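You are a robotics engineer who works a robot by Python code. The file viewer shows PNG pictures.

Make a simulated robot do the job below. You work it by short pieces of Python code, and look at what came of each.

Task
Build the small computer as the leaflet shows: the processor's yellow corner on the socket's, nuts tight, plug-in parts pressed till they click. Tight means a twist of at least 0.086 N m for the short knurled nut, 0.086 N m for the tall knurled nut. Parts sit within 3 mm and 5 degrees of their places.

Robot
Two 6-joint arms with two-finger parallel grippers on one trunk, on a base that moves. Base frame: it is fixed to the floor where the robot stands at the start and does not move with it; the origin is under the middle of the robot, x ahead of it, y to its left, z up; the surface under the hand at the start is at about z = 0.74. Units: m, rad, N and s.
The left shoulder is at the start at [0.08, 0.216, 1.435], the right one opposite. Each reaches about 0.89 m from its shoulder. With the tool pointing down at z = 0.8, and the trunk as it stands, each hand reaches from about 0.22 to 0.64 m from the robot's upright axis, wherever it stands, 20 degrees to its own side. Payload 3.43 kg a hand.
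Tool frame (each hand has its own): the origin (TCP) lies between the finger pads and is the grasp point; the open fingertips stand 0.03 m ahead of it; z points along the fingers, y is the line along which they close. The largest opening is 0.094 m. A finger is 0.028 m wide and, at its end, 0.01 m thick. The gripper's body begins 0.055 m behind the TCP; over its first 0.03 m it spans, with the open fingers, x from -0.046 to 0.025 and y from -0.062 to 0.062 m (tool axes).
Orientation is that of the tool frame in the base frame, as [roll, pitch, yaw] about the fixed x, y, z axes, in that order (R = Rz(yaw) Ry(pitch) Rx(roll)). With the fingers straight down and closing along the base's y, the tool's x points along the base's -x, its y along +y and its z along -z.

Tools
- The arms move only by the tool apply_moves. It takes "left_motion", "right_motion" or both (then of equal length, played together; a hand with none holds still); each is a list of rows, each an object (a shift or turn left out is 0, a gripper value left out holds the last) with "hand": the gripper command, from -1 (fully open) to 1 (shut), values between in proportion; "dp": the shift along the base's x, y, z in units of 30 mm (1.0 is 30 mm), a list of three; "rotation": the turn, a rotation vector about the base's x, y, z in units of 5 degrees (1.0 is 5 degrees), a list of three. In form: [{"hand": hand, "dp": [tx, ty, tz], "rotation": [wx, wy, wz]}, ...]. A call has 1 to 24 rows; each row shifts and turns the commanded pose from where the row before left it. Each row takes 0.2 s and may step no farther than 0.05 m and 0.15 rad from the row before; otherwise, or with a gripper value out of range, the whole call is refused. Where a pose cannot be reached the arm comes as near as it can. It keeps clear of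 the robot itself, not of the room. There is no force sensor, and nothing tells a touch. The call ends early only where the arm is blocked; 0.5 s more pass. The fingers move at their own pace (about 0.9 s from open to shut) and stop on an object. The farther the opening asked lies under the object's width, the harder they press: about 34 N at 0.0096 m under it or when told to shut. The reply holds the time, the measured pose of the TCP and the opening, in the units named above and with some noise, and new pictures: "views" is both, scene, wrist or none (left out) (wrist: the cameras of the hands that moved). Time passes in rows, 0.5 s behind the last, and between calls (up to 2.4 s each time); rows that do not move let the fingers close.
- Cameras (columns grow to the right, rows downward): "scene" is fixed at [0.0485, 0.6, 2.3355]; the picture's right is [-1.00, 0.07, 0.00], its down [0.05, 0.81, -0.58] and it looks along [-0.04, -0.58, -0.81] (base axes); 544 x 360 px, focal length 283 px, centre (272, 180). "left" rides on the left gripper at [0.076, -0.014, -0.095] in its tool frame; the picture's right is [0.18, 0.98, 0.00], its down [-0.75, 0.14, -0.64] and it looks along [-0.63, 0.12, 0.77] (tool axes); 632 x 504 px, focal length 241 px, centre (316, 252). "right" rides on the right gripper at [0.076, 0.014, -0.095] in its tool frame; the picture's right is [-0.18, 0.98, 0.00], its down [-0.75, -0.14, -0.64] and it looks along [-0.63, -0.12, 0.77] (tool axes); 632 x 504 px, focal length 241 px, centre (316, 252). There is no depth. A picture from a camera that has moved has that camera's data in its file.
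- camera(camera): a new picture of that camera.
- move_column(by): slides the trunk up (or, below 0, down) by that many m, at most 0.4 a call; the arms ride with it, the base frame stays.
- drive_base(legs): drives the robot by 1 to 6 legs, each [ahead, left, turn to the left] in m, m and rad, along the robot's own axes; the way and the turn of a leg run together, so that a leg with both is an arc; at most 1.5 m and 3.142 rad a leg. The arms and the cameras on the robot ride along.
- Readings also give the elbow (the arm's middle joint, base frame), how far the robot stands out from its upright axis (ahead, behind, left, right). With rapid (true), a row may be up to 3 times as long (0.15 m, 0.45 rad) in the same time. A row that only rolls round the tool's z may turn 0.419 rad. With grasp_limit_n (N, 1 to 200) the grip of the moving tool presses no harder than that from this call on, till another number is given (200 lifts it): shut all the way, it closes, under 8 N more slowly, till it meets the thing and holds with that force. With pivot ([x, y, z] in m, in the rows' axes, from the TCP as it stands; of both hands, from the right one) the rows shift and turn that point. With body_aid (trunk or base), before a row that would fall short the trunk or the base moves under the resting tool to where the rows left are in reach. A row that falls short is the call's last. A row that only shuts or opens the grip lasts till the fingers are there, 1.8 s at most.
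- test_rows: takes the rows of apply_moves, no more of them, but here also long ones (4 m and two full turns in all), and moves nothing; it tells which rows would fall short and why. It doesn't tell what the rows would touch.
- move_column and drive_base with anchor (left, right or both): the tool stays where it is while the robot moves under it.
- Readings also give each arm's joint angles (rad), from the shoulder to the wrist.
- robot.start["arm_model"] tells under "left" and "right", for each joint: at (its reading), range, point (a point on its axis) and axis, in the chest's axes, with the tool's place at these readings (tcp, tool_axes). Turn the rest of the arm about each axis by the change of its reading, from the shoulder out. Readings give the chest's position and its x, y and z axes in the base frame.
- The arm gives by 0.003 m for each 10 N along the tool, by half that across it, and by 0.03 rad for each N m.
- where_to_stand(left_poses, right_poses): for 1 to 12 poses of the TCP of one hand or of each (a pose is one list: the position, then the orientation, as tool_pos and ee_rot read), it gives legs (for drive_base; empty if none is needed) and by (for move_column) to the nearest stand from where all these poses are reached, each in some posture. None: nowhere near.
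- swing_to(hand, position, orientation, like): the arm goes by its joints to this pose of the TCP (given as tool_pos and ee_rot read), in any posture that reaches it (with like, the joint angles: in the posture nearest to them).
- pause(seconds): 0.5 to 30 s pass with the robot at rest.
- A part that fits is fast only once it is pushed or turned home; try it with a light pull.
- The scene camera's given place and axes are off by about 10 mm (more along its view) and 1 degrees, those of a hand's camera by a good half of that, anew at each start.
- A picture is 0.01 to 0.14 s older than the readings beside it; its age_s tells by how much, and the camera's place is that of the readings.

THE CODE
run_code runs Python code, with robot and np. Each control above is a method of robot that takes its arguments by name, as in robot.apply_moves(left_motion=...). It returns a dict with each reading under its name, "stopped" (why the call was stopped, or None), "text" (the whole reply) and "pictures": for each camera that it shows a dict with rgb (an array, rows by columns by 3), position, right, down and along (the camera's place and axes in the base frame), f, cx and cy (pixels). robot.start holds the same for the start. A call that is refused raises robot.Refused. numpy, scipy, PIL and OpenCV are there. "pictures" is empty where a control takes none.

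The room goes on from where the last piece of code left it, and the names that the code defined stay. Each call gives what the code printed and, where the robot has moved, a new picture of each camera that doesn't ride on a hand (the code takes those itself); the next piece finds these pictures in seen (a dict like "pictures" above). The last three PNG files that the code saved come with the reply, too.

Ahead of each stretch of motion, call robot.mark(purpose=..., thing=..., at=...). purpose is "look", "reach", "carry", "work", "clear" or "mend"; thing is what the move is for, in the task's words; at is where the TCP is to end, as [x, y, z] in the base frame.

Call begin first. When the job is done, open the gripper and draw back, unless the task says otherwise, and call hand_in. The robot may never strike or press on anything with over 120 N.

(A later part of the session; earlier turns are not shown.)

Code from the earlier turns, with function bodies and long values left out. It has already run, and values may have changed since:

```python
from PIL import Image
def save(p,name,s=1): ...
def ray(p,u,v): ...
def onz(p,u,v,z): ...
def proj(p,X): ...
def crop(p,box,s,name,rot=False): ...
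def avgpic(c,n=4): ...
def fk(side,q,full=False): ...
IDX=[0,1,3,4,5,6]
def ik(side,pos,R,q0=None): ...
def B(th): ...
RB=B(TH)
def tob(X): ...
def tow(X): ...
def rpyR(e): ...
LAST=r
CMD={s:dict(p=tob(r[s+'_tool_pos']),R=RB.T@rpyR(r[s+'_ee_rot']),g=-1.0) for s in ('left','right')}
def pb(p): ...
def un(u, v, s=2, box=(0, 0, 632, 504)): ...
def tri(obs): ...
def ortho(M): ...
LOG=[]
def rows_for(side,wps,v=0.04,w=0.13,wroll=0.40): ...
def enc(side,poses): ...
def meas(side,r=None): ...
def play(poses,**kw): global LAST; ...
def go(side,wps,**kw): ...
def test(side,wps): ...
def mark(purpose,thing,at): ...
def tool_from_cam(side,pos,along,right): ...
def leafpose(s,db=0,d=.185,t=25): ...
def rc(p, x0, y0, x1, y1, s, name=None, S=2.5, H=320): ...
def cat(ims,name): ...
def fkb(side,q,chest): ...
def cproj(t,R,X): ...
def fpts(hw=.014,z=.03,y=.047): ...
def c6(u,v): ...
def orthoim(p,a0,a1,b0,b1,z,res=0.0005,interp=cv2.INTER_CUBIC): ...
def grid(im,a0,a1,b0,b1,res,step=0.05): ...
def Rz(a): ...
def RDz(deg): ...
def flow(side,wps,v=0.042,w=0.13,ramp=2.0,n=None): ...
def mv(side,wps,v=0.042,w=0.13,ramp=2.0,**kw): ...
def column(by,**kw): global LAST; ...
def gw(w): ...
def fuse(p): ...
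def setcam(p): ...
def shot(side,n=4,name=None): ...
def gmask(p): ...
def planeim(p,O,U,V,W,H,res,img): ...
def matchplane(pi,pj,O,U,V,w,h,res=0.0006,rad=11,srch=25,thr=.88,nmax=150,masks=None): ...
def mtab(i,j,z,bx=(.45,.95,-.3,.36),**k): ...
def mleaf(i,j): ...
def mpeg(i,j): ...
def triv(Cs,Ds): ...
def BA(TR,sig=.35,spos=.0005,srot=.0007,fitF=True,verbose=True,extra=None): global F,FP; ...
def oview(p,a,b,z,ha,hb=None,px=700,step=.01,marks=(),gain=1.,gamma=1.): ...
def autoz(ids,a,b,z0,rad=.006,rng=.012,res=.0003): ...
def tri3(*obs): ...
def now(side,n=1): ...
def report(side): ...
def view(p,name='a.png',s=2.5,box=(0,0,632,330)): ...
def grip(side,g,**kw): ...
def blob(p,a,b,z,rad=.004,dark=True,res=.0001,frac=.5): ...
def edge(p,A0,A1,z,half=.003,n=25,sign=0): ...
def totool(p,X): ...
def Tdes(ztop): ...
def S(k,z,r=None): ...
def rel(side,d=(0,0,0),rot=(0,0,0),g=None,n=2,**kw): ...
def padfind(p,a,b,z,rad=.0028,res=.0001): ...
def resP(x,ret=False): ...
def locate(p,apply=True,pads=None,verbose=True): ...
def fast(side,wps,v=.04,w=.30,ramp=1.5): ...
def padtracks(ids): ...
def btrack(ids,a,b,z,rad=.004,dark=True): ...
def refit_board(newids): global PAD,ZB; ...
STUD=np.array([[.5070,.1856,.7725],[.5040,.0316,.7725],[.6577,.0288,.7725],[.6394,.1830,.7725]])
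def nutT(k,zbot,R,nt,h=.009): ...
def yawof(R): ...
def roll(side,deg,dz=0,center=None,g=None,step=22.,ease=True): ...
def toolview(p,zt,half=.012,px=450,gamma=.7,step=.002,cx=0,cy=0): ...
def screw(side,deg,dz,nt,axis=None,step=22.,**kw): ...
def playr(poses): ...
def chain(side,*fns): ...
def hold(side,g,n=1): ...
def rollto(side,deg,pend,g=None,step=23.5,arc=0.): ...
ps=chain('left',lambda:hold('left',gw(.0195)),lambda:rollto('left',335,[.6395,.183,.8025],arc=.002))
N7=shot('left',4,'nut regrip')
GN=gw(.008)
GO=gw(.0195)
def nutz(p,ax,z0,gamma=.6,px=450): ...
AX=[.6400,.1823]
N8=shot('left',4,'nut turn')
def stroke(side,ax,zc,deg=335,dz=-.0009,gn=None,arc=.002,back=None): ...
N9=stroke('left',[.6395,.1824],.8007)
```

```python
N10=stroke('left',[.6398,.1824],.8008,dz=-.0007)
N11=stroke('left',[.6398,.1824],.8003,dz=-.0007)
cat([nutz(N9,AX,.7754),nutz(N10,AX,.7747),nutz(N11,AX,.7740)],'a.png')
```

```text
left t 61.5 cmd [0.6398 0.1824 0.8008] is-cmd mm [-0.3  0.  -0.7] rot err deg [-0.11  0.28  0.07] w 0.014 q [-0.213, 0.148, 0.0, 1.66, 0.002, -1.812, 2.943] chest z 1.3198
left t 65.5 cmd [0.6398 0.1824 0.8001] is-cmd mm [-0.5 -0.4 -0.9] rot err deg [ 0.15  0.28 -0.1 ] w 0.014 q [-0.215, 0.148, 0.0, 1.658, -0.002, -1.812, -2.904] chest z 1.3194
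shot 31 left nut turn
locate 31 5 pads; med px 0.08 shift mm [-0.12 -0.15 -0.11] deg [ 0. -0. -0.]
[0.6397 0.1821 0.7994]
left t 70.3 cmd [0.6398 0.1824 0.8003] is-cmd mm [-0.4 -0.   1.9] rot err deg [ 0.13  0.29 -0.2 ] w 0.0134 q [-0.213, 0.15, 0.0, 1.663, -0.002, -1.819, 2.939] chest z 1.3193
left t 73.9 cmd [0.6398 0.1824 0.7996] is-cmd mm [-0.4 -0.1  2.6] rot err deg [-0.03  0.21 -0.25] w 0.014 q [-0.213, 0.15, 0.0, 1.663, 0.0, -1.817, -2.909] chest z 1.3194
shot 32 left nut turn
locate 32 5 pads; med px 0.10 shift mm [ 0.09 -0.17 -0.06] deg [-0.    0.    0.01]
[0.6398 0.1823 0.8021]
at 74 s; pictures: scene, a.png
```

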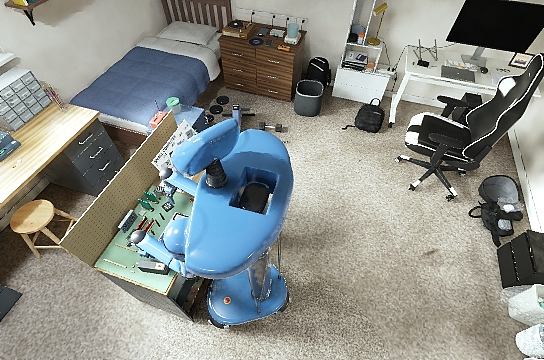

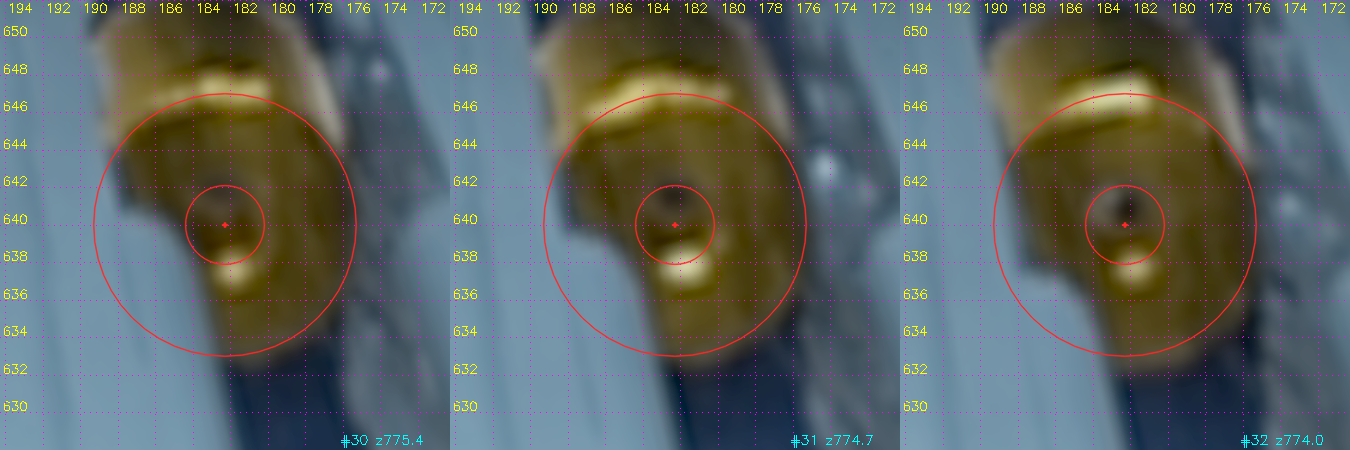

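```python
for p in LOG:
    if 'cmd' not in p or p['side']!='left' or p['name'].startswith('virtual') or p['id']<5: continue
    ch=p['chest']; Rc=ortho(np.array(ch[1]).T); pos=Rc.T@(tow(p['cmd']['p'])-ch[0]); R=Rc.T@RB@p['cmd']['R']
    q,_=ik('left',pos,R,p['q']); print(p['id'],p['name'].ljust(20),((np.array(p['q'])-q)[IDX]*1e3).round(1),((p['T']-p['cmd']['p'])*1e3).round(1),ch[0],np.array(ch[1])[2,:2])
```

```text
5 above io             [ 0.4  2.7 -3.2  1.9 -1.5  4.9] [ 0.4 -0.3  0.4] [0.1689, -0.0245, 1.4344] [ 0.0003 -0.0002]
7 above io low         [-0.5 -0.5  5.6  3.  -4.8  5.9] [ 0.5 -0.3  1. ] [0.1679, -0.0248, 1.3195] [ 0.0001 -0.0001]
11 pre-grasp board      [ 0.4 -5.4 11.5  0.  -6.   2.5] [-0.   0.6  0.1] [0.1682, -0.0249, 1.3194] [ 0.0003 -0.0001]
12 board gripped        [ -1.6 -11.7  24.5   0.1 -10.9   3.4] [ 0.4 -0.8  0.4] [0.1684, -0.0249, 1.3194] [ 0.0005 -0.0001]
13 board lifted         [-0.8 -7.7 19.5 -4.9 -8.3  1.7] [-0.5 -0.5  1.5] [0.1694, -0.0234, 1.3194] [ 0.0008 -0.0001]
15 board over studs     [ 0.3 -7.  12.  -0.8 -2.3  2.8] [-1.7 -0.2  1.1] [0.1689, -0.0234, 1.3194] [ 0.0004 -0.0001]
16 board over studs 2   [ 3.  -4.5  6.5  1.   1.1  3.5] [-0.   0.1  0.9] [0.169, -0.0234, 1.3194] [ 0.0005 -0.0001]
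17 board seated         [-1.8  0.   8.7 -1.2 -5.3  4.6] [ 0.3 -0.6  2.9] [0.1686, -0.0249, 1.319] [ 0.     -0.0001]
18 board released       [-3.6  0.2  3.5 -1.3 -1.4  5.7] [ 0.3 -1.   1.5] [0.1689, -0.0249, 1.3188] [ 0.0002 -0.0001]
22 over nut B           [-1.3  3.4 -3.8  0.  -3.5 -0.3] [ 0.6 -0.5  0.7] [0.1688, -0.0249, 1.3189] [ 0.0002 -0.0001]
23 nut B gripped        [-1.1  4.2 -3.2  0.  -2.9 -0.4] [ 1.1 -0.1  0.9] [0.1689, -0.0249, 1.3188] [ 0.0002 -0.0001]
24 nut over BL          [-2.9  1.9 -0.6 -1.9  2.7  1.7] [ 1.3 -0.7  0.9] [0.1691, -0.025, 1.3188] [ 0.0004 -0.0002]
25 nut on BL            [-1.9  2.2  3.  -0.1 -2.9  2.7] [ 1.2 -0.9  2.1] [0.1686, -0.0249, 1.3189] [ 0.     -0.0001]
26 nut turn             [-0.8  5.3  4.   2.  -1.7  0.9] [ 2.5 -1.1  2.7] [0.17, -0.025, 1.3198] [ 0.0006 -0.0004]
27 nut turn             [ 0.7  1.   6.6  1.9 -2.8 -7.2] [ 1.  -0.4  2.6] [0.1698, -0.0249, 1.3198] [ 0.0004 -0.0004]
28 nut regrip           [ 1.5  1.7  1.2  2.  -5.7 -0.7] [0.4 0.2 0.9] [0.169, -0.0246, 1.3198] [ 0.0001 -0.0001]
29 nut turn             [-1.3  1.3  6.4 -3.  -6.1  1.8] [ 0.7 -0.3  2.1] [0.1687, -0.0245, 1.3199] [-0.0002  0.0001]
30 nut turn             [ 1.1  3.9 -6.2 -0.  -2.4 -0.4] [ 0.6 -0.2 -0.8] [0.1689, -0.0245, 1.3199] [ 0.0001 -0.0001]
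31 nut turn             [-2.2  2.  -4.7 -1.8 -3.6  0.8] [-0.1 -0.3 -0.7] [0.1692, -0.0251, 1.3194] [ 0.0006 -0.0001]
32 nut turn             [ -0.    1.9   5.6  -0.  -11.1  -4.3] [-0.  -0.1  2.5] [0.1683, -0.0246, 1.3194] [0. 0.]
at 74 s; pictures: none, as the robot has not moved
```

```python
GT=gw(.0060)
ps=chain('left',lambda:hold('left',GO),lambda:rollto('left',335,[.6398,.1824,.7990],arc=.001),lambda:hold('left',GT))
playr({'left':ps})
N12=shot('left',4,'nut last'); locate(N12); print(N12['T'])
playr({'left':rollto('left',-165,CMD['left']['p']+[0,0,-.0003])})
N13=shot('left',4,'nut last'); locate(N13); print(N13['T'])
cat([nutz(N12,AX,.774),nutz(N13,AX,.7737),toolview(N12,N12['T'][2]-.774),toolview(N13,N13['T'][2]-.7737)],'a.png')
```

```text
left t 79.8 cmd [0.6398 0.1824 0.799 ] is-cmd mm [-1.1 -0.2  2.3] rot err deg [ 0.18  0.36 -0.14] w 0.0135 q [-0.215, 0.15, 0.0, 1.662, -0.002, -1.819, 2.941] chest z 1.3194
shot 33 left nut last
locate 33 11 pads; med px 0.10 shift mm [0.31 0.04 0.31] deg [-0.01 -0.01  0.  ]
[0.6397 0.1822 0.8016]
left t 82.2 cmd [0.6398 0.1824 0.7987] is-cmd mm [-0.8 -0.1  2.2] rot err deg [-0.24  0.06  0.06] w 0.0137 q [-0.211, 0.145, 0.0, 1.665, 0.005, -1.81, 0.063] chest z 1.3193
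shot 34 left nut last
locate 34 13 pads; med px 0.11 shift mm [0.5  0.09 0.33] deg [-0.   -0.   -0.02]
[0.6395 0.1824 0.8008]
at 82 s; pictures: scene, a.png
```

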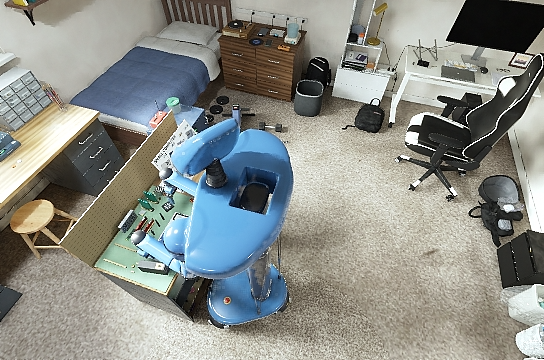

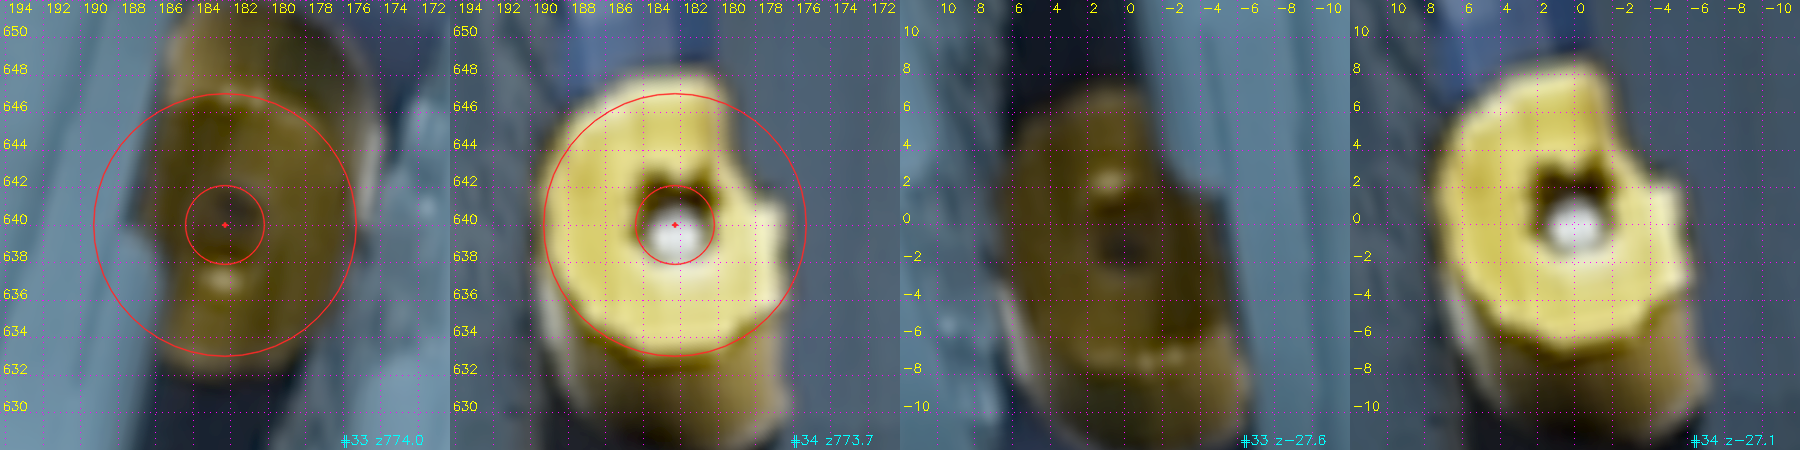

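```python
playr({'left':rollto('left',-45,CMD['left']['p']+[0,0,-.0001])})
N14=shot('left',6,'nut last'); locate(N14); print(N14['T'])
cat([toolview(N13,.0264,px=700,gamma=1,step=0),toolview(N14,N14['T'][2]-.7743,px=700,gamma=1,step=0)],'a.png')
```

```text
left t 83.1 cmd [0.6398 0.1824 0.7986] is-cmd mm [-0.5 -0.7  1. ] rot err deg [-0.12  0.2   0.12] w 0.0137 q [-0.213, 0.148, 0.0, 1.658, 0.003, -1.81, -0.721] chest z 1.3193
shot 35 left nut last
locate 35 17 pads; med px 0.06 shift mm [ 0.84 -0.02  0.86] deg [-0.    0.    0.02]
[0.6403 0.1819 0.8006]
at 83 s; pictures: scene, a.png
```

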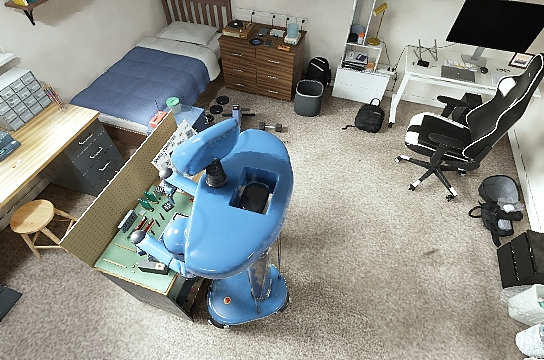

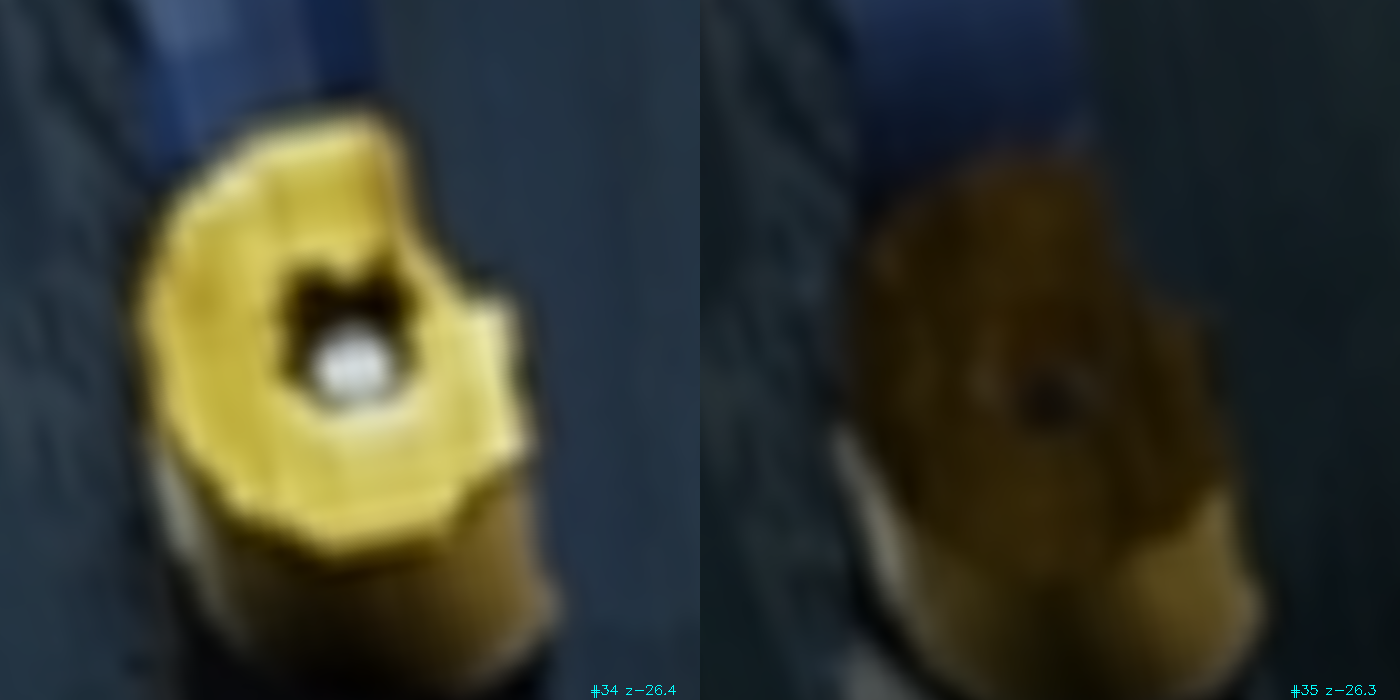

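```python
playr({'left':rollto('left',-37.5,CMD['left']['p'])})
N15=shot('left',6,'nut last'); locate(N15); print(N15['T'])
cat([toolview(N14,.0264,px=700,gamma=.6,step=0),toolview(N15,.0264,px=700,gamma=.6,step=0)],'a.png')
print(LAST['text'])
```

```text
left t 83.9 cmd [0.6398 0.1824 0.7986] is-cmd mm [-0.6 -0.8  1.8] rot err deg [ 0.09 -0.18 -0.04] w 0.0138 q [-0.216, 0.147, 0.0, 1.662, -0.002, -1.806, -1.375] chest z 1.3194
shot 36 left nut last
locate 36 9 pads; med px 0.09 shift mm [ 0.24 -0.09  0.2 ] deg [-0.  0.  0.]
[0.6397 0.1813 0.8002]
time: 83.9
left_tool_pos: [0.6605, -0.0667, 0.8]
left_ee_rot: [3.139, -0.002, 1.2]
left_gripper_width: 0.0138
left_joint angles: [-0.216, 0.147, 0.0, 1.662, -0.002, -1.806, -1.375]
left_elbow: [0.3943, 0.1051, 0.9662]
right_tool_pos: [0.5606, -0.4277, 0.8601]
right_ee_rot: [-3.139, 0.003, 2.76]
right_gripper_width: 0.0938
right_joint angles: [0.066, 0.234, 0.0, 1.738, -0.002, -1.969, -0.035]
right_elbow: [0.2805, -0.3037, 0.9753]
left joints allow a turn about the tool's z of: [1.571, -4.363]
trunk travel left (down, up): [-0.651, 0.189]
robot x, y, heading: [0.1698, -0.0237, -0.351]
stands out: [0.553, 0.38, 0.348, 0.349]
chest position: [0.1683, -0.0246, 1.3194]
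chest axes: [[0.9395, -0.3425, 0.0], [0.3425, 0.9395, 0.0], [0.0, 0.0, 1.0]]
at 84 s; pictures: scene, a.png
```

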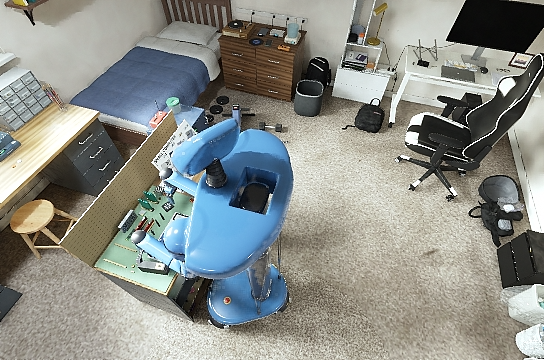

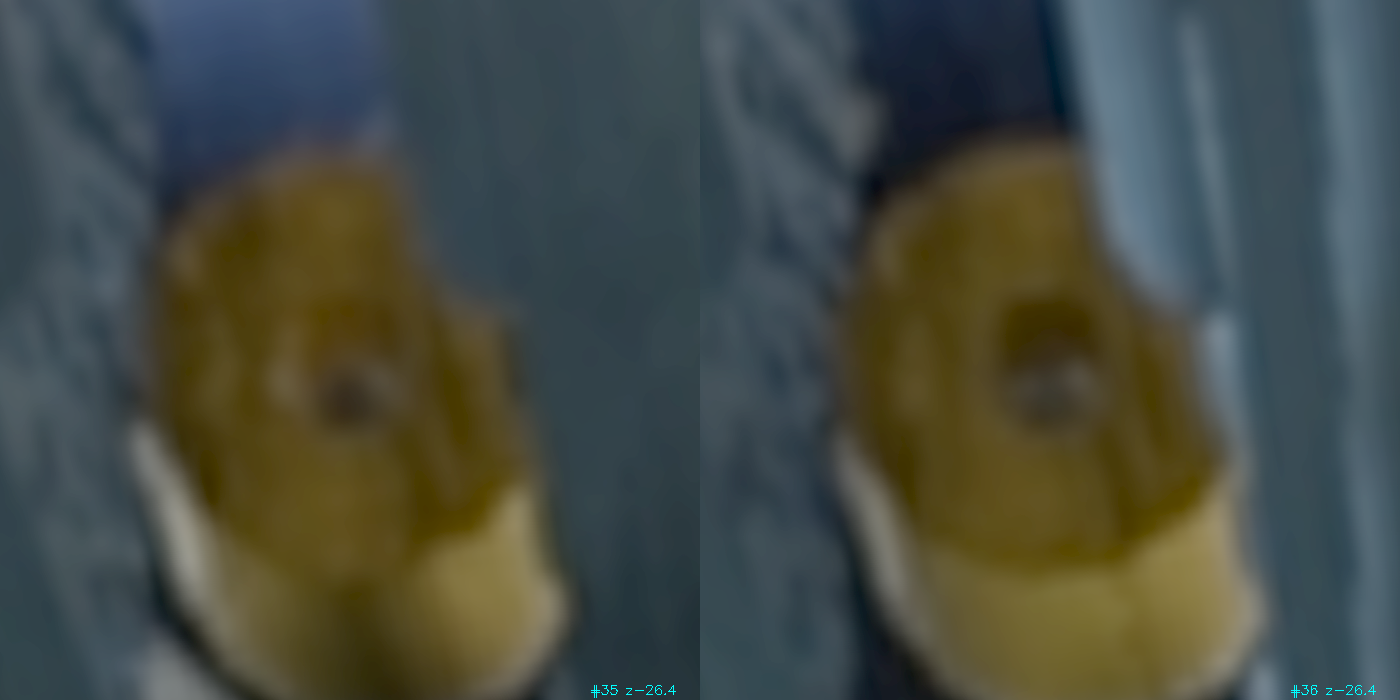

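```python
playr({'left':rollto('left',-87.5,CMD['left']['p'])})
N16=shot('left',10,'nut last'); locate(N16); print(N16['T'])
cat([nutz(p,AX,.7743,px=600,gamma=.5) for p in (N10,N11,N16)],'a.png')
```

```text
left t 85.2 cmd [0.6398 0.1824 0.7986] is-cmd mm [-0.2 -0.3  1.6] rot err deg [0.13 0.12 0.11] w 0.0138 q [-0.216, 0.148, 0.0, 1.66, -0.003, -1.81, -2.901] chest z 1.3194
shot 37 left nut last
locate 37 5 pads; med px 0.10 shift mm [-0.23 -0.24 -0.1 ] deg [ 0.  0. -0.]
[0.6396 0.1821 0.7998]
at 85 s; pictures: scene, a.png
```

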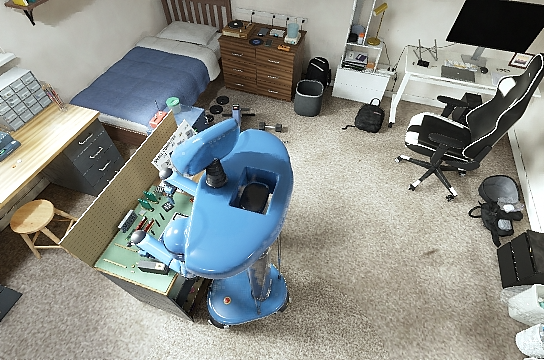

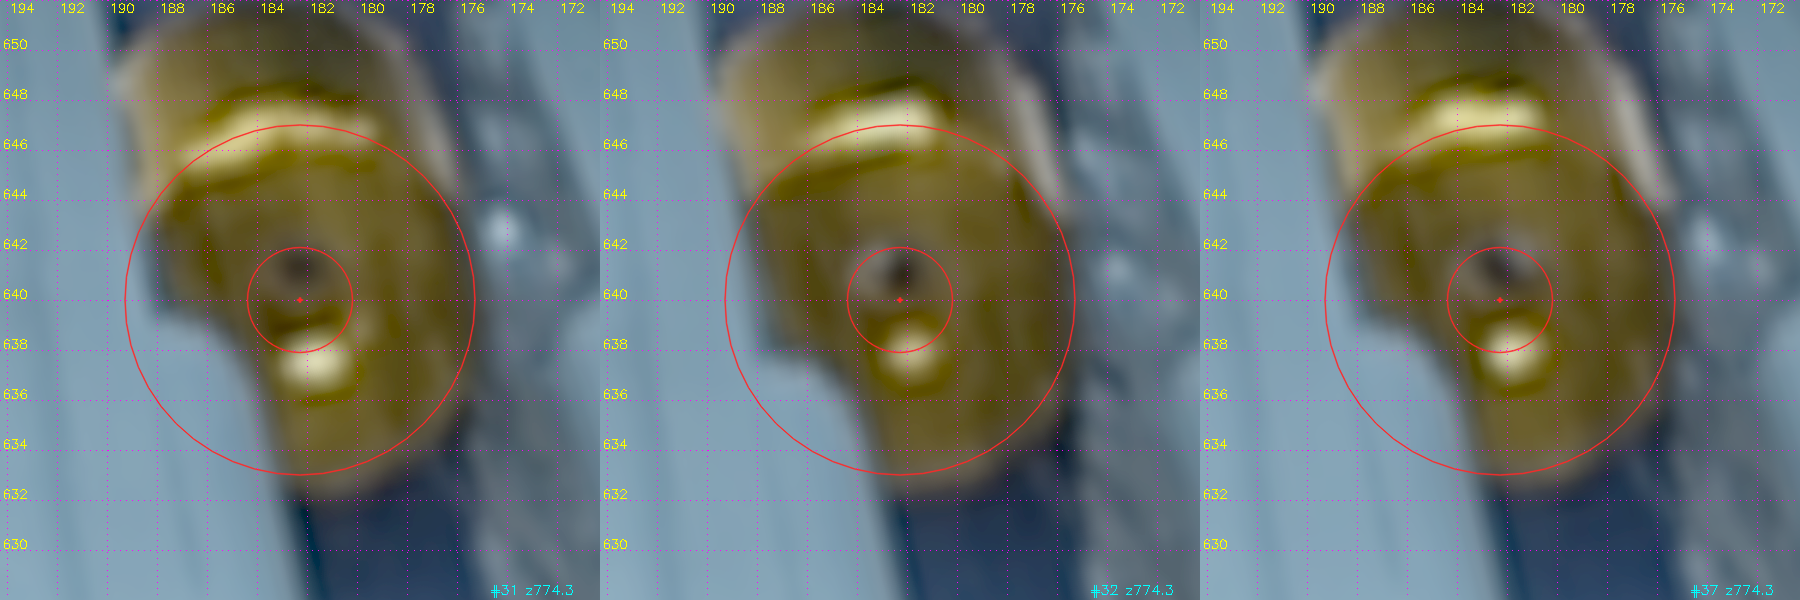

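```python
mark('clear','short knurled nut',[.64,.1824,.825])
grip('left',GO)
mark('reach','short knurled nut',[.725,.2692,.7845])
fast('left',[dict(p=[.641,.183,.822],v=.02,R=RDz(-170)),dict(p=[.68,.19,.835],R=RDz(-80),g=gw(.024)),dict(p=[.715,.215,.83],R=RDz(10)),dict(p=[.725,.265,.815],R=RDz(85)),dict(p=[.725,.2692,.80],R=RDz(90),v=.012)],v=.03,w=.38)
N1=shot('left',4,'over nut A'); view(N1)
print(N1['T'],blob(N1,.725,.269,.7587,.005))
cat([oview(LOG[i],.725,.269,.7587,.015,px=500,step=.002,gamma=.7) for i in (N1['id'],24,22)],'b.png')
```

```text
left t 85.9 cmd [0.6398 0.1824 0.7986] is-cmd mm [-0.2 -0.4  1. ] rot err deg [0.14 0.18 0.11] w 0.0187 q [-0.216, 0.148, 0.0, 1.658, -0.003, -1.81, -2.901] chest z 1.3193
left t 89.5 cmd [0.725  0.2692 0.8   ] is-cmd mm [-1.3  0.2  0.8] rot err deg [-0.03  0.01 -0.02] w 0.024 q [-0.003, 0.368, 0.0, 1.353, 0.0, -1.721, 1.546] chest z 1.3193
shot 38 left over nut A
[0.724  0.2692 0.8006] (array([0.7246, 0.2689, 0.7587]), np.float64(0.00431448283621897))
at 90 s; pictures: scene, a.png, b.png
```

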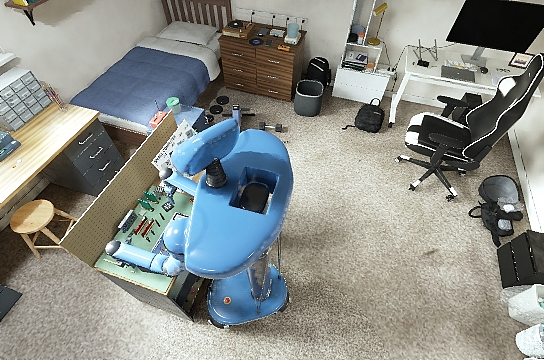

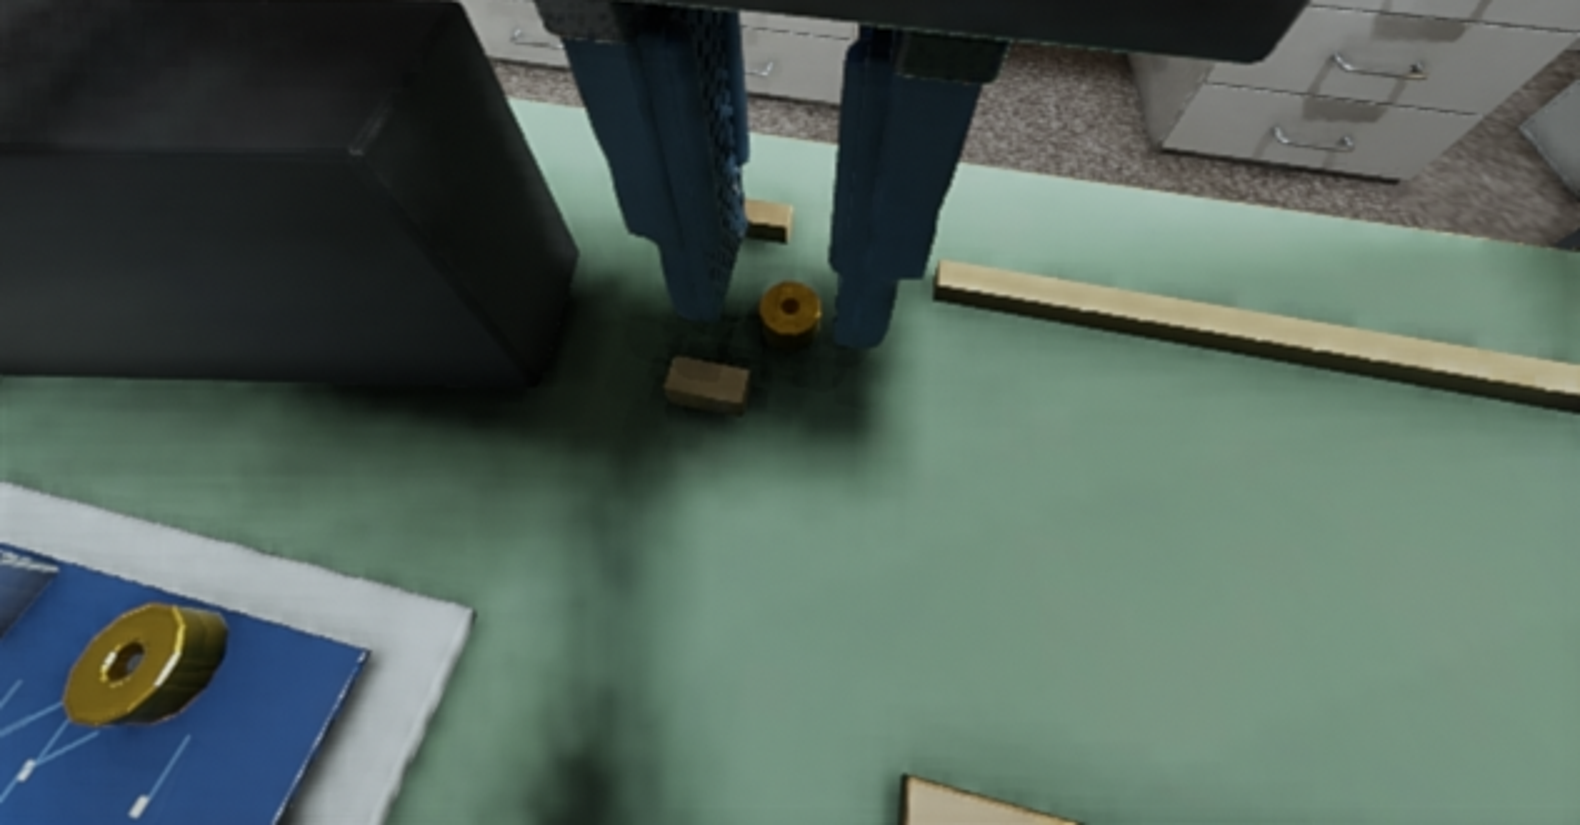

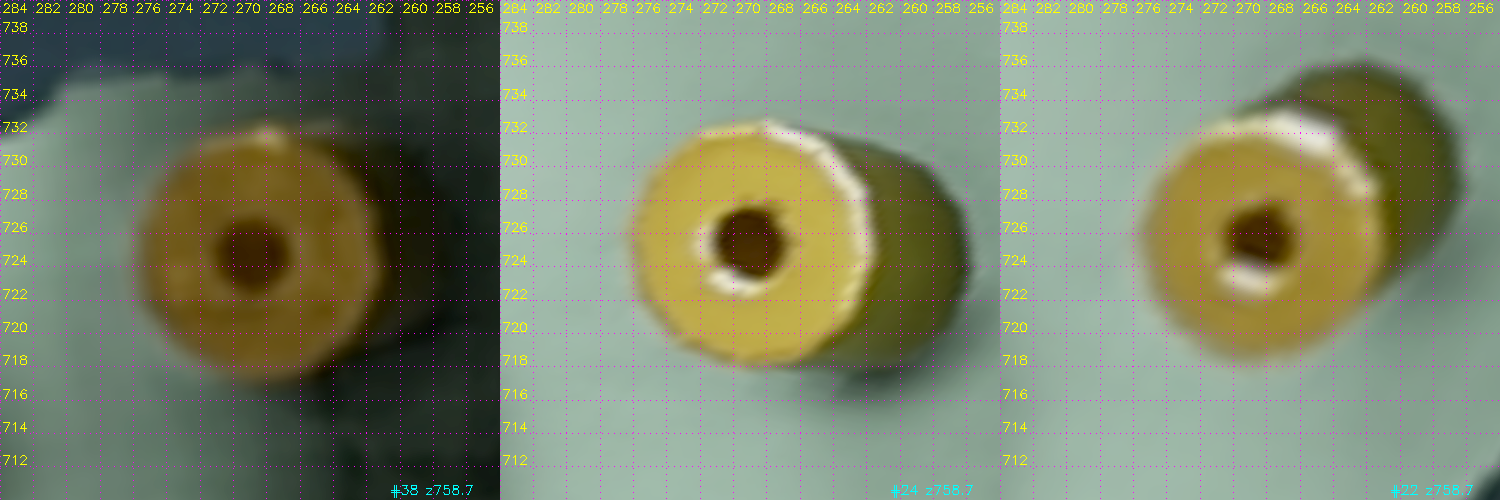

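```python
mv('left',[dict(p=[.7253,.2688,.7840])],v=.012,ramp=1)
grip('left',GN)
N2=shot('left',6,'nut A gripped'); print(N2['T'])
nut_t=totool(N2,[.7250,.2689,.7587]); print(nut_t)
STUD[3,:2]=AX; STUD[0,:2]=[.5073,.1853]
R_=RDz(155); T=nutT(0,.7755,R_,np.array([0,0,nut_t[2]]),.0098)
mark('carry','short knurled nut',T-[0,0,.008])
mv('left',[dict(p=[.725,.268,.805],v=.02),dict(p=[.72,.22,.835],R=RDz(105)),dict(p=[.675,.188,.846],R=RDz(120)),dict(p=[.53,.183,.846],R=R_),dict(p=T+[.002,0,.024]),dict(p=T,v=.012)],v=.04,ramp=1.5)
N3=shot('left',6,'nut over FL'); locate(N3); view(N3)
cat([toolview(N2,nut_t[2],px=600,gamma=.6),toolview(N3,nut_t[2],px=600,gamma=.6),oview(N3,*STUD[0],.02,px=600,step=.002,gamma=.6,marks=[list(STUD[0])])],'b.png')
print(N3['T'])
```

```text
left t 90.5 cmd [0.7253 0.2688 0.784 ] is-cmd mm [ 0.  -0.6  0.2] rot err deg [-0.03  0.01 -0.1 ] w 0.024 q [-0.005, 0.37, 0.0, 1.299, 0.0, -1.669, 1.546] chest z 1.3193
left t 91.3 cmd [0.7253 0.2688 0.784 ] is-cmd mm [-1.1 -0.6  0.2] rot err deg [-0.03  0.04 -0.16] w 0.014 q [-0.007, 0.368, 0.0, 1.3, 0.0, -1.669, 1.546] chest z 1.3194
shot 39 left nut A gripped
[0.7246 0.2681 0.7842]
[-0.0008 -0.0004  0.0255]
left t 94.6 cmd [0.5073 0.1853 0.8108] is-cmd mm [-0.5  0.2  1.6] rot err deg [0.12 0.04 0.2 ] w 0.014 q [-0.291, -0.204, 0.0, 2.08, -0.002, -1.878, 2.971] chest z 1.3194
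shot 40 left nut over FL
locate 40 17 pads; med px 0.08 shift mm [0.01 0.41 0.29] deg [-0.   -0.01  0.01]
[0.507  0.1855 0.813 ]
at 95 s; pictures: scene, a.png, b.png
```

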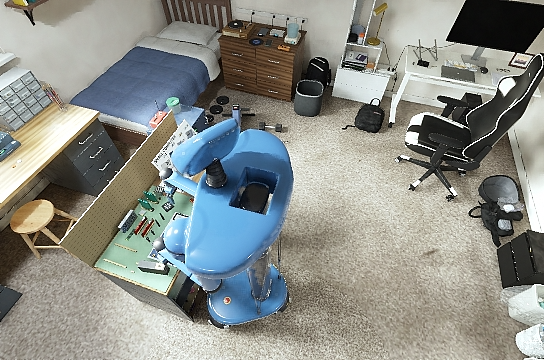

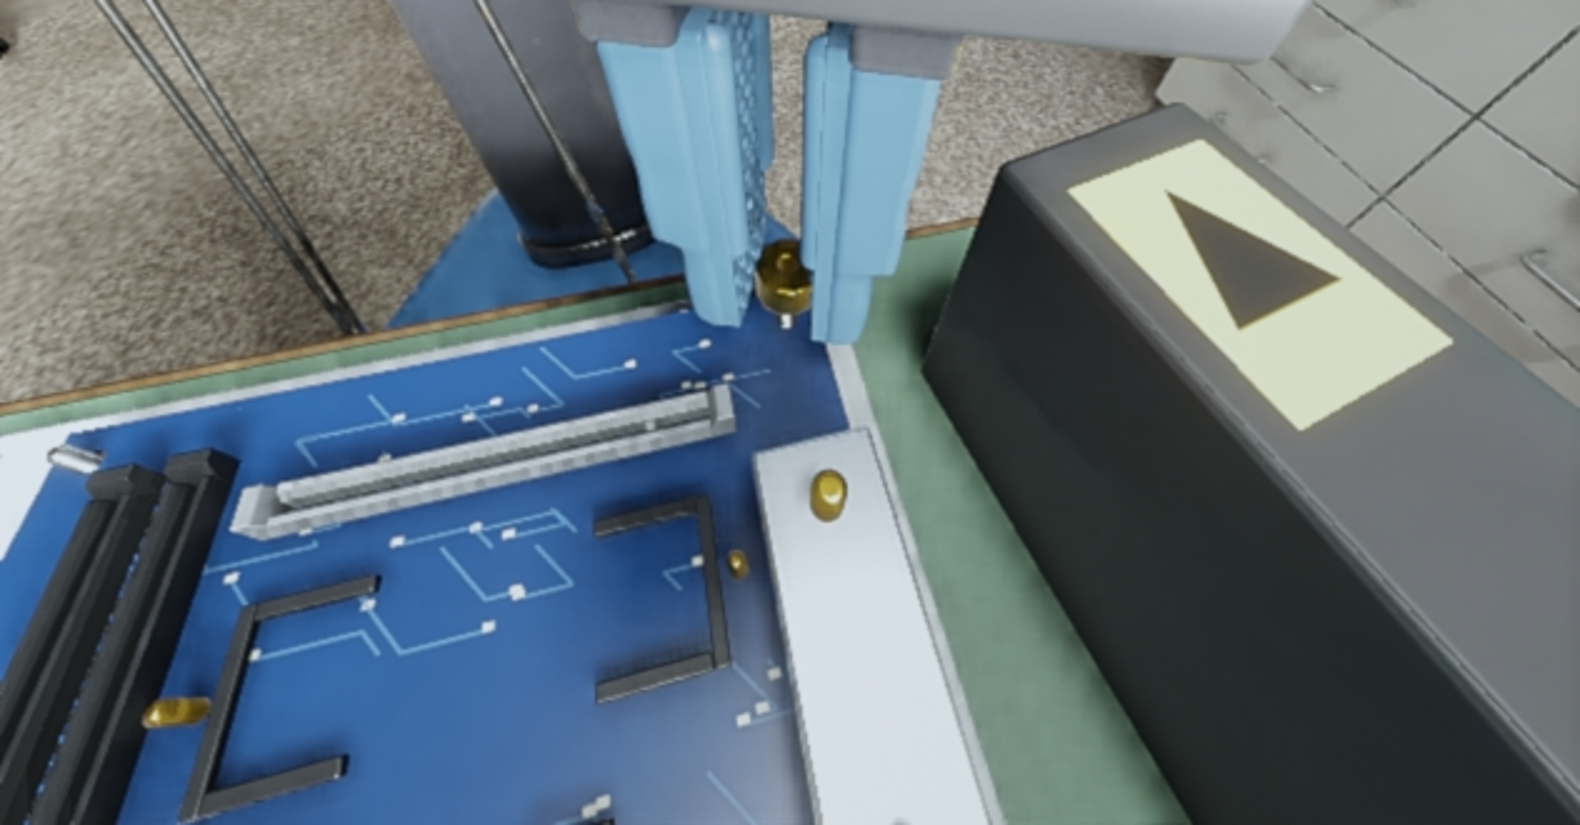

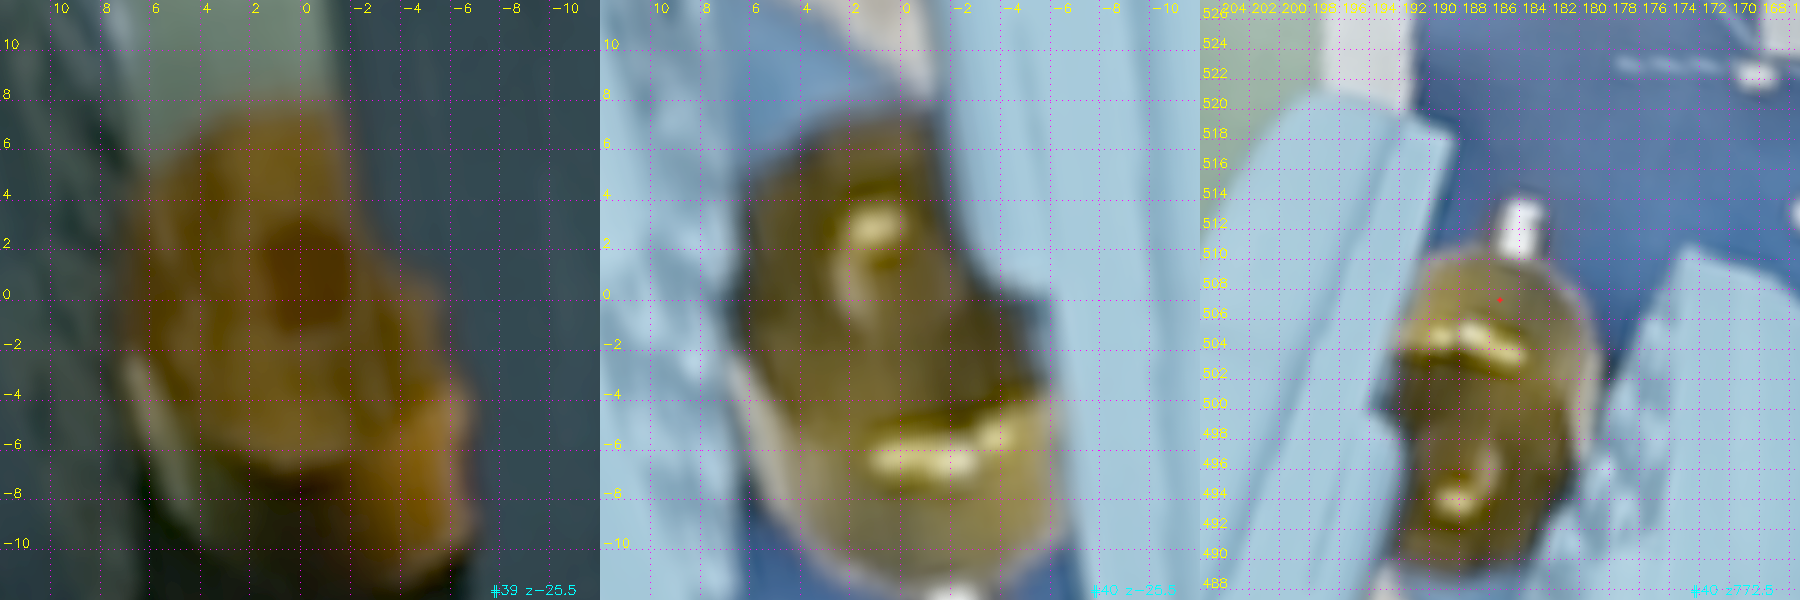

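```python
nut_t=np.array([-.0009,-.0001,.0255])
rel('left',(1.0,-.5,-4),n=1)
T_,R_=now('left'); off=(T_+R_@nut_t-STUD[0])*1e3; print('off',off)
rel('left',(-off[0]*.6,-off[1]*.6,-(off[2]-5.1)-1.3),n=2)
N4=shot('left',4,'nut on FL'); locate(N4)
nw=N4['T']+N4['Rt']@nut_t; print('nut top',nw,'off',(nw-STUD[0])*1e3)
cat([toolview(N4,nut_t[2],px=500,gamma=.6),nutz(N4,STUD[0],.7776,px=500)],'a.png')
```

```text
left t 95.2 cmd [0.5083 0.1848 0.8068] is-cmd mm [-0.8 -0.8  1. ] rot err deg [0.12 0.04 0.17] w 0.014 q [-0.295, -0.204, 0.0, 2.066, -0.002, -1.864, 2.974] chest z 1.3193
off [-0.6287 -0.7306  9.7349]
left t 95.8 cmd [0.5087 0.1852 0.8008] is-cmd mm [-1.1 -1.   2.4] rot err deg [0.11 0.01 0.17] w 0.014 q [-0.295, -0.204, 0.0, 2.051, -0.002, -1.848, 2.974] chest z 1.3194
shot 41 left nut on FL
locate 41 16 pads; med px 0.10 shift mm [-0.25 -0.33  0.02] deg [0.01 0.   0.02]
nut top [0.5072 0.1847 0.7778] off [-0.1274 -0.5561  5.2867]
at 96 s; pictures: scene, a.png
```

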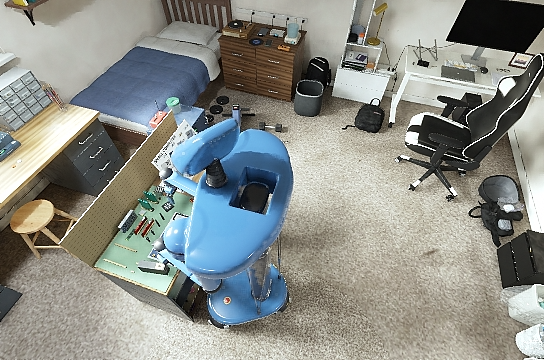

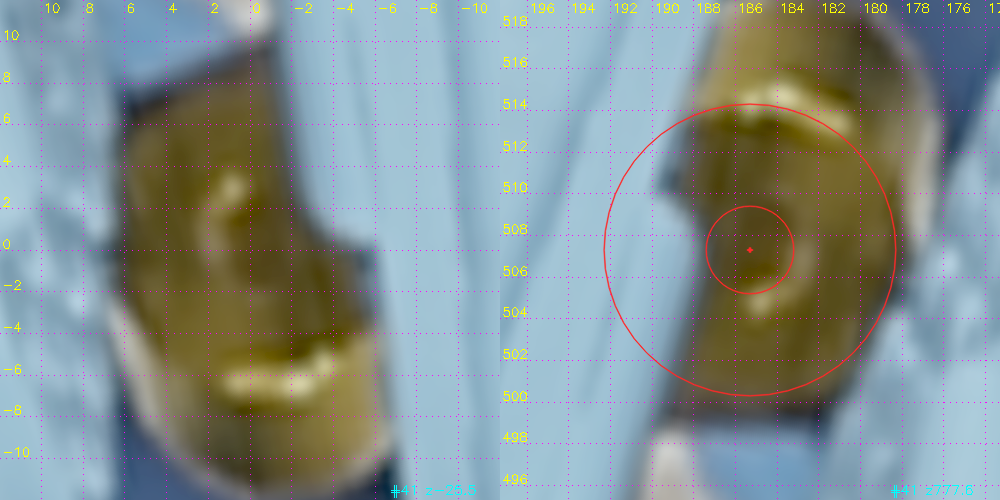

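```python
def screwps(side,deg,dz,nt,axis=None,step=23.5):
    c=CMD[side]; cen=(c['p']+c['R']@nt); ps=roll(side,deg,dz,cen,step=step)
    if axis is not None:
        sh=np.r_[np.array(axis)[:2]-cen[:2],0]; ps=[(p+sh*min(1,(i+1)/2),R,g) for i,(p,R,g) in enumerate(ps)]
    return ps
mark('work','short knurled nut',[.5072,.1848,.80])
playr({'left':screwps('left',-340,-.6,nut_t,[.5077,.1851])})
N5=shot('left',4,'nut turn'); locate(N5); print('nut',N5['T']+N5['Rt']@nut_t)
AX=[.5072,.1848]
N6=stroke('left',[.5076,.1851],.8022,deg=340,dz=-.0007)
cat([nutz(N5,AX,.777),nutz(N6,AX,.7763)],'a.png')
```

```text
left t 99.3 cmd [0.5086 0.1849 0.8002] is-cmd mm [-1.1 -0.2  1.9] rot err deg [ 0.28  0.09 -0.15] w 0.014 q [-0.297, -0.204, 0.0, 2.049, -0.005, -1.848, -2.964] chest z 1.3191
shot 42 left nut turn
locate 42 19 pads; med px 0.15 shift mm [ 0.16 -0.21  0.59] deg [ 0.01 -0.01 -0.01]
nut [0.5071 0.1848 0.7771]
left t 103.8 cmd [0.5076 0.1851 0.8022] is-cmd mm [-0.4 -0.3  0.9] rot err deg [0.16 0.12 0.04] w 0.0139 q [-0.295, -0.206, 0.0, 2.054, -0.003, -1.85, 2.972] chest z 1.3191
left t 107.2 cmd [0.5076 0.1851 0.8015] is-cmd mm [-0.3 -0.7  1.2] rot err deg [0.25 0.03 0.34] w 0.0132 q [-0.298, -0.206, 0.0, 2.053, -0.005, -1.848, -2.955] chest z 1.3191
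shot 43 left nut turn
locate 43 19 pads; med px 0.15 shift mm [-0.6   0.06  0.37] deg [0.01 0.01 0.08]
[0.5069 0.1847 0.8029]
at 107 s; pictures: scene, a.png
```

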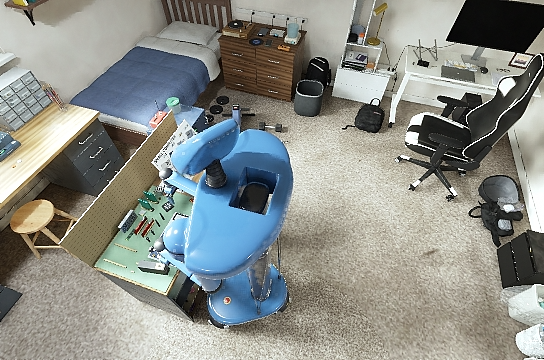

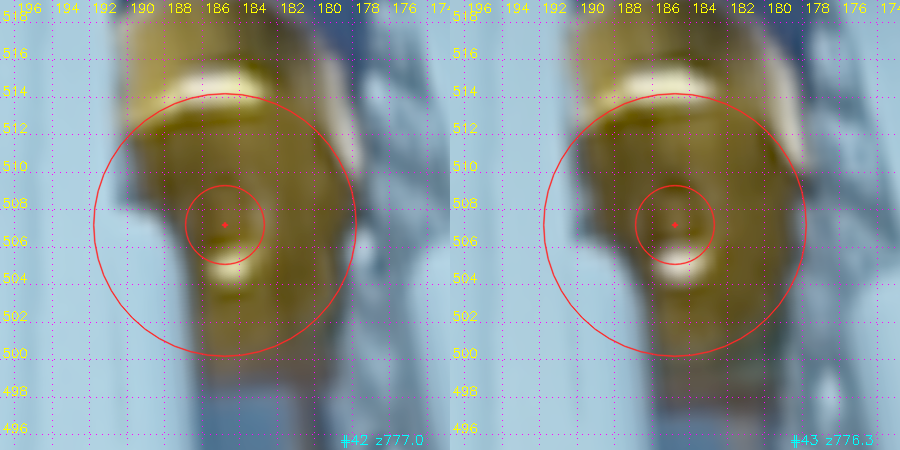

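```python
GO=gw(.0185)
def rollto(side,deg,pend,g=None,step=23.5,arc=0.):
    c=CMD[side]; n=max(1,int(np.ceil(abs(deg)/step))); out=[]
    for i in range(1,n+1):
        t=i/n; out.append((c['p']+(np.array(pend)-c['p'])*t+[0,0,arc*min(1,i,(n-i))],Rz(np.radians(deg*t))@c['R'],c['g'] if g is None else g))
    return out
N7=stroke('left',[.5076,.1851],.8012,deg=340,dz=-.0007,arc=.003)
N8=stroke('left',[.5076,.1851],.8005,deg=340,dz=-.0007,arc=.0035)
cat([nutz(N6,AX,.7763),nutz(N7,AX,.7757),nutz(N8,AX,.775)],'a.png')
```

```text
refused: row 2 steps farther than a row can; nothing moved
left t 111.4 cmd [0.5076 0.1851 0.8012] is-cmd mm [-0.  -0.7  3.1] rot err deg [0.36 0.08 0.05] w 0.0138 q [-0.3, -0.204, 0.0, 2.056, -0.007, -1.855, 2.976] chest z 1.3191
left t 115.1 cmd [0.5076 0.1851 0.8005] is-cmd mm [-1.1 -0.6  2.8] rot err deg [ 0.13  0.17 -0.31] w 0.0132 q [-0.295, -0.208, 0.0, 2.054, -0.002, -1.85, -2.969] chest z 1.3192
shot 44 left nut turn
locate 44 19 pads; med px 0.17 shift mm [-0.22 -0.07  0.11] deg [0.01 0.01 0.06]
[0.5066 0.1848 0.8037]
refused: row 2 steps farther than a row can; nothing moved
left t 119.7 cmd [0.5076 0.1851 0.8005] is-cmd mm [ 0.6 -0.9  3.2] rot err deg [0.11 0.08 0.06] w 0.014 q [-0.295, -0.204, 0.0, 2.053, -0.002, -1.85, 2.972] chest z 1.3193
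left t 123.3 cmd [0.5076 0.1851 0.7998] is-cmd mm [-1.8 -0.6  3.2] rot err deg [ 0.31  0.17 -0.31] w 0.0133 q [-0.298, -0.208, 0.0, 2.054, -0.005, -1.85, -2.967] chest z 1.3192
shot 45 left nut turn
locate 45 19 pads; med px 0.14 shift mm [-0.31  0.07  0.57] deg [0.01 0.01 0.05]
[0.5057 0.1847 0.8032]
at 123 s; pictures: scene, a.png
```

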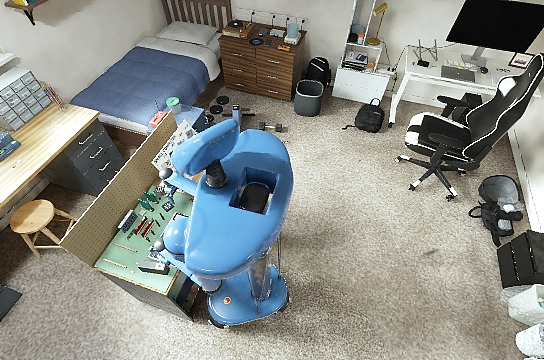

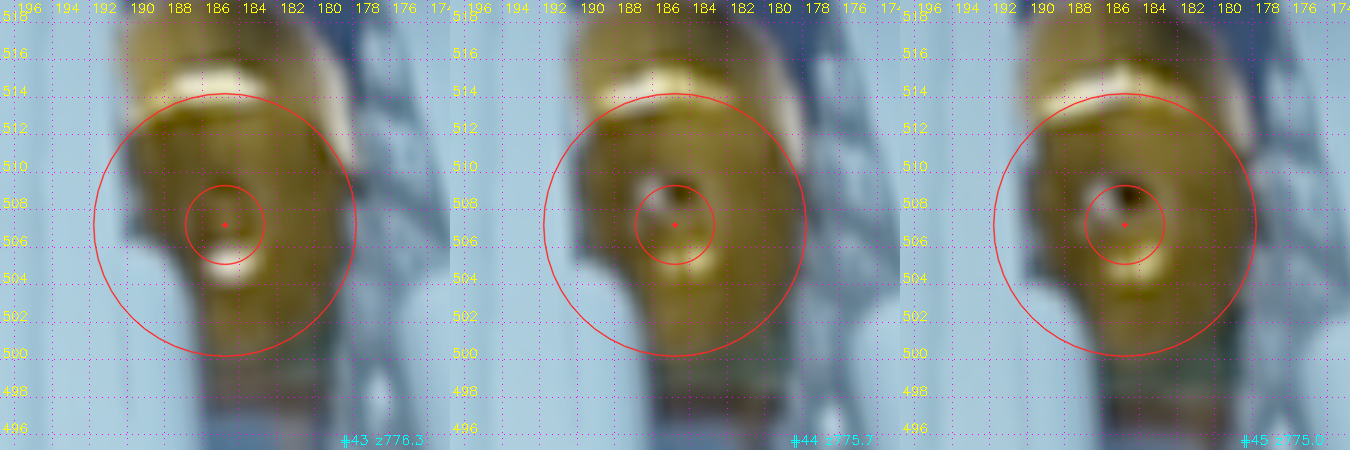

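```python
def rollto(side,deg,pend,g=None,step=23.5,arc=0.):
    c=CMD[side]; n=max(1,int(np.ceil(abs(deg)/step))); out=[]
    for i in range(1,n+1):
        t=i/n; out.append((c['p']+(np.array(pend)-c['p'])*t+[0,0,arc*np.clip(min(i,(n-1-i)),0,1)],Rz(np.radians(deg*t))@c['R'],c['g'] if g is None else g))
    return out
def playr(poses): return play(poses,rapid=True)
N9=stroke('left',[.5076,.1851],.7995,deg=330,dz=-.0007,arc=.004,gn=GT)
cat([nutz(N8,AX,.7743),nutz(N9,AX,.7743)],'a.png')
```

```text
left t 127.2 cmd [0.5076 0.1851 0.7995] is-cmd mm [-0.7 -0.4  3.8] rot err deg [0.2  0.3  0.27] w 0.0132 q [-0.297, -0.206, 0.0, 2.054, -0.003, -1.854, 2.803] chest z 1.3194
left t 130.6 cmd [0.5076 0.1851 0.7988] is-cmd mm [-1.  -0.3  5.3] rot err deg [ 0.07  0.24 -0.24] w 0.0139 q [-0.295, -0.206, 0.0, 2.054, 0.0, -1.852, -2.967] chest z 1.3204
shot 46 left nut turn
locate 46 18 pads; med px 0.13 shift mm [-0.74  0.07 -0.3 ] deg [0.02 0.02 0.04]
[0.5062 0.1849 0.8035]
at 131 s; pictures: scene, a.png
```

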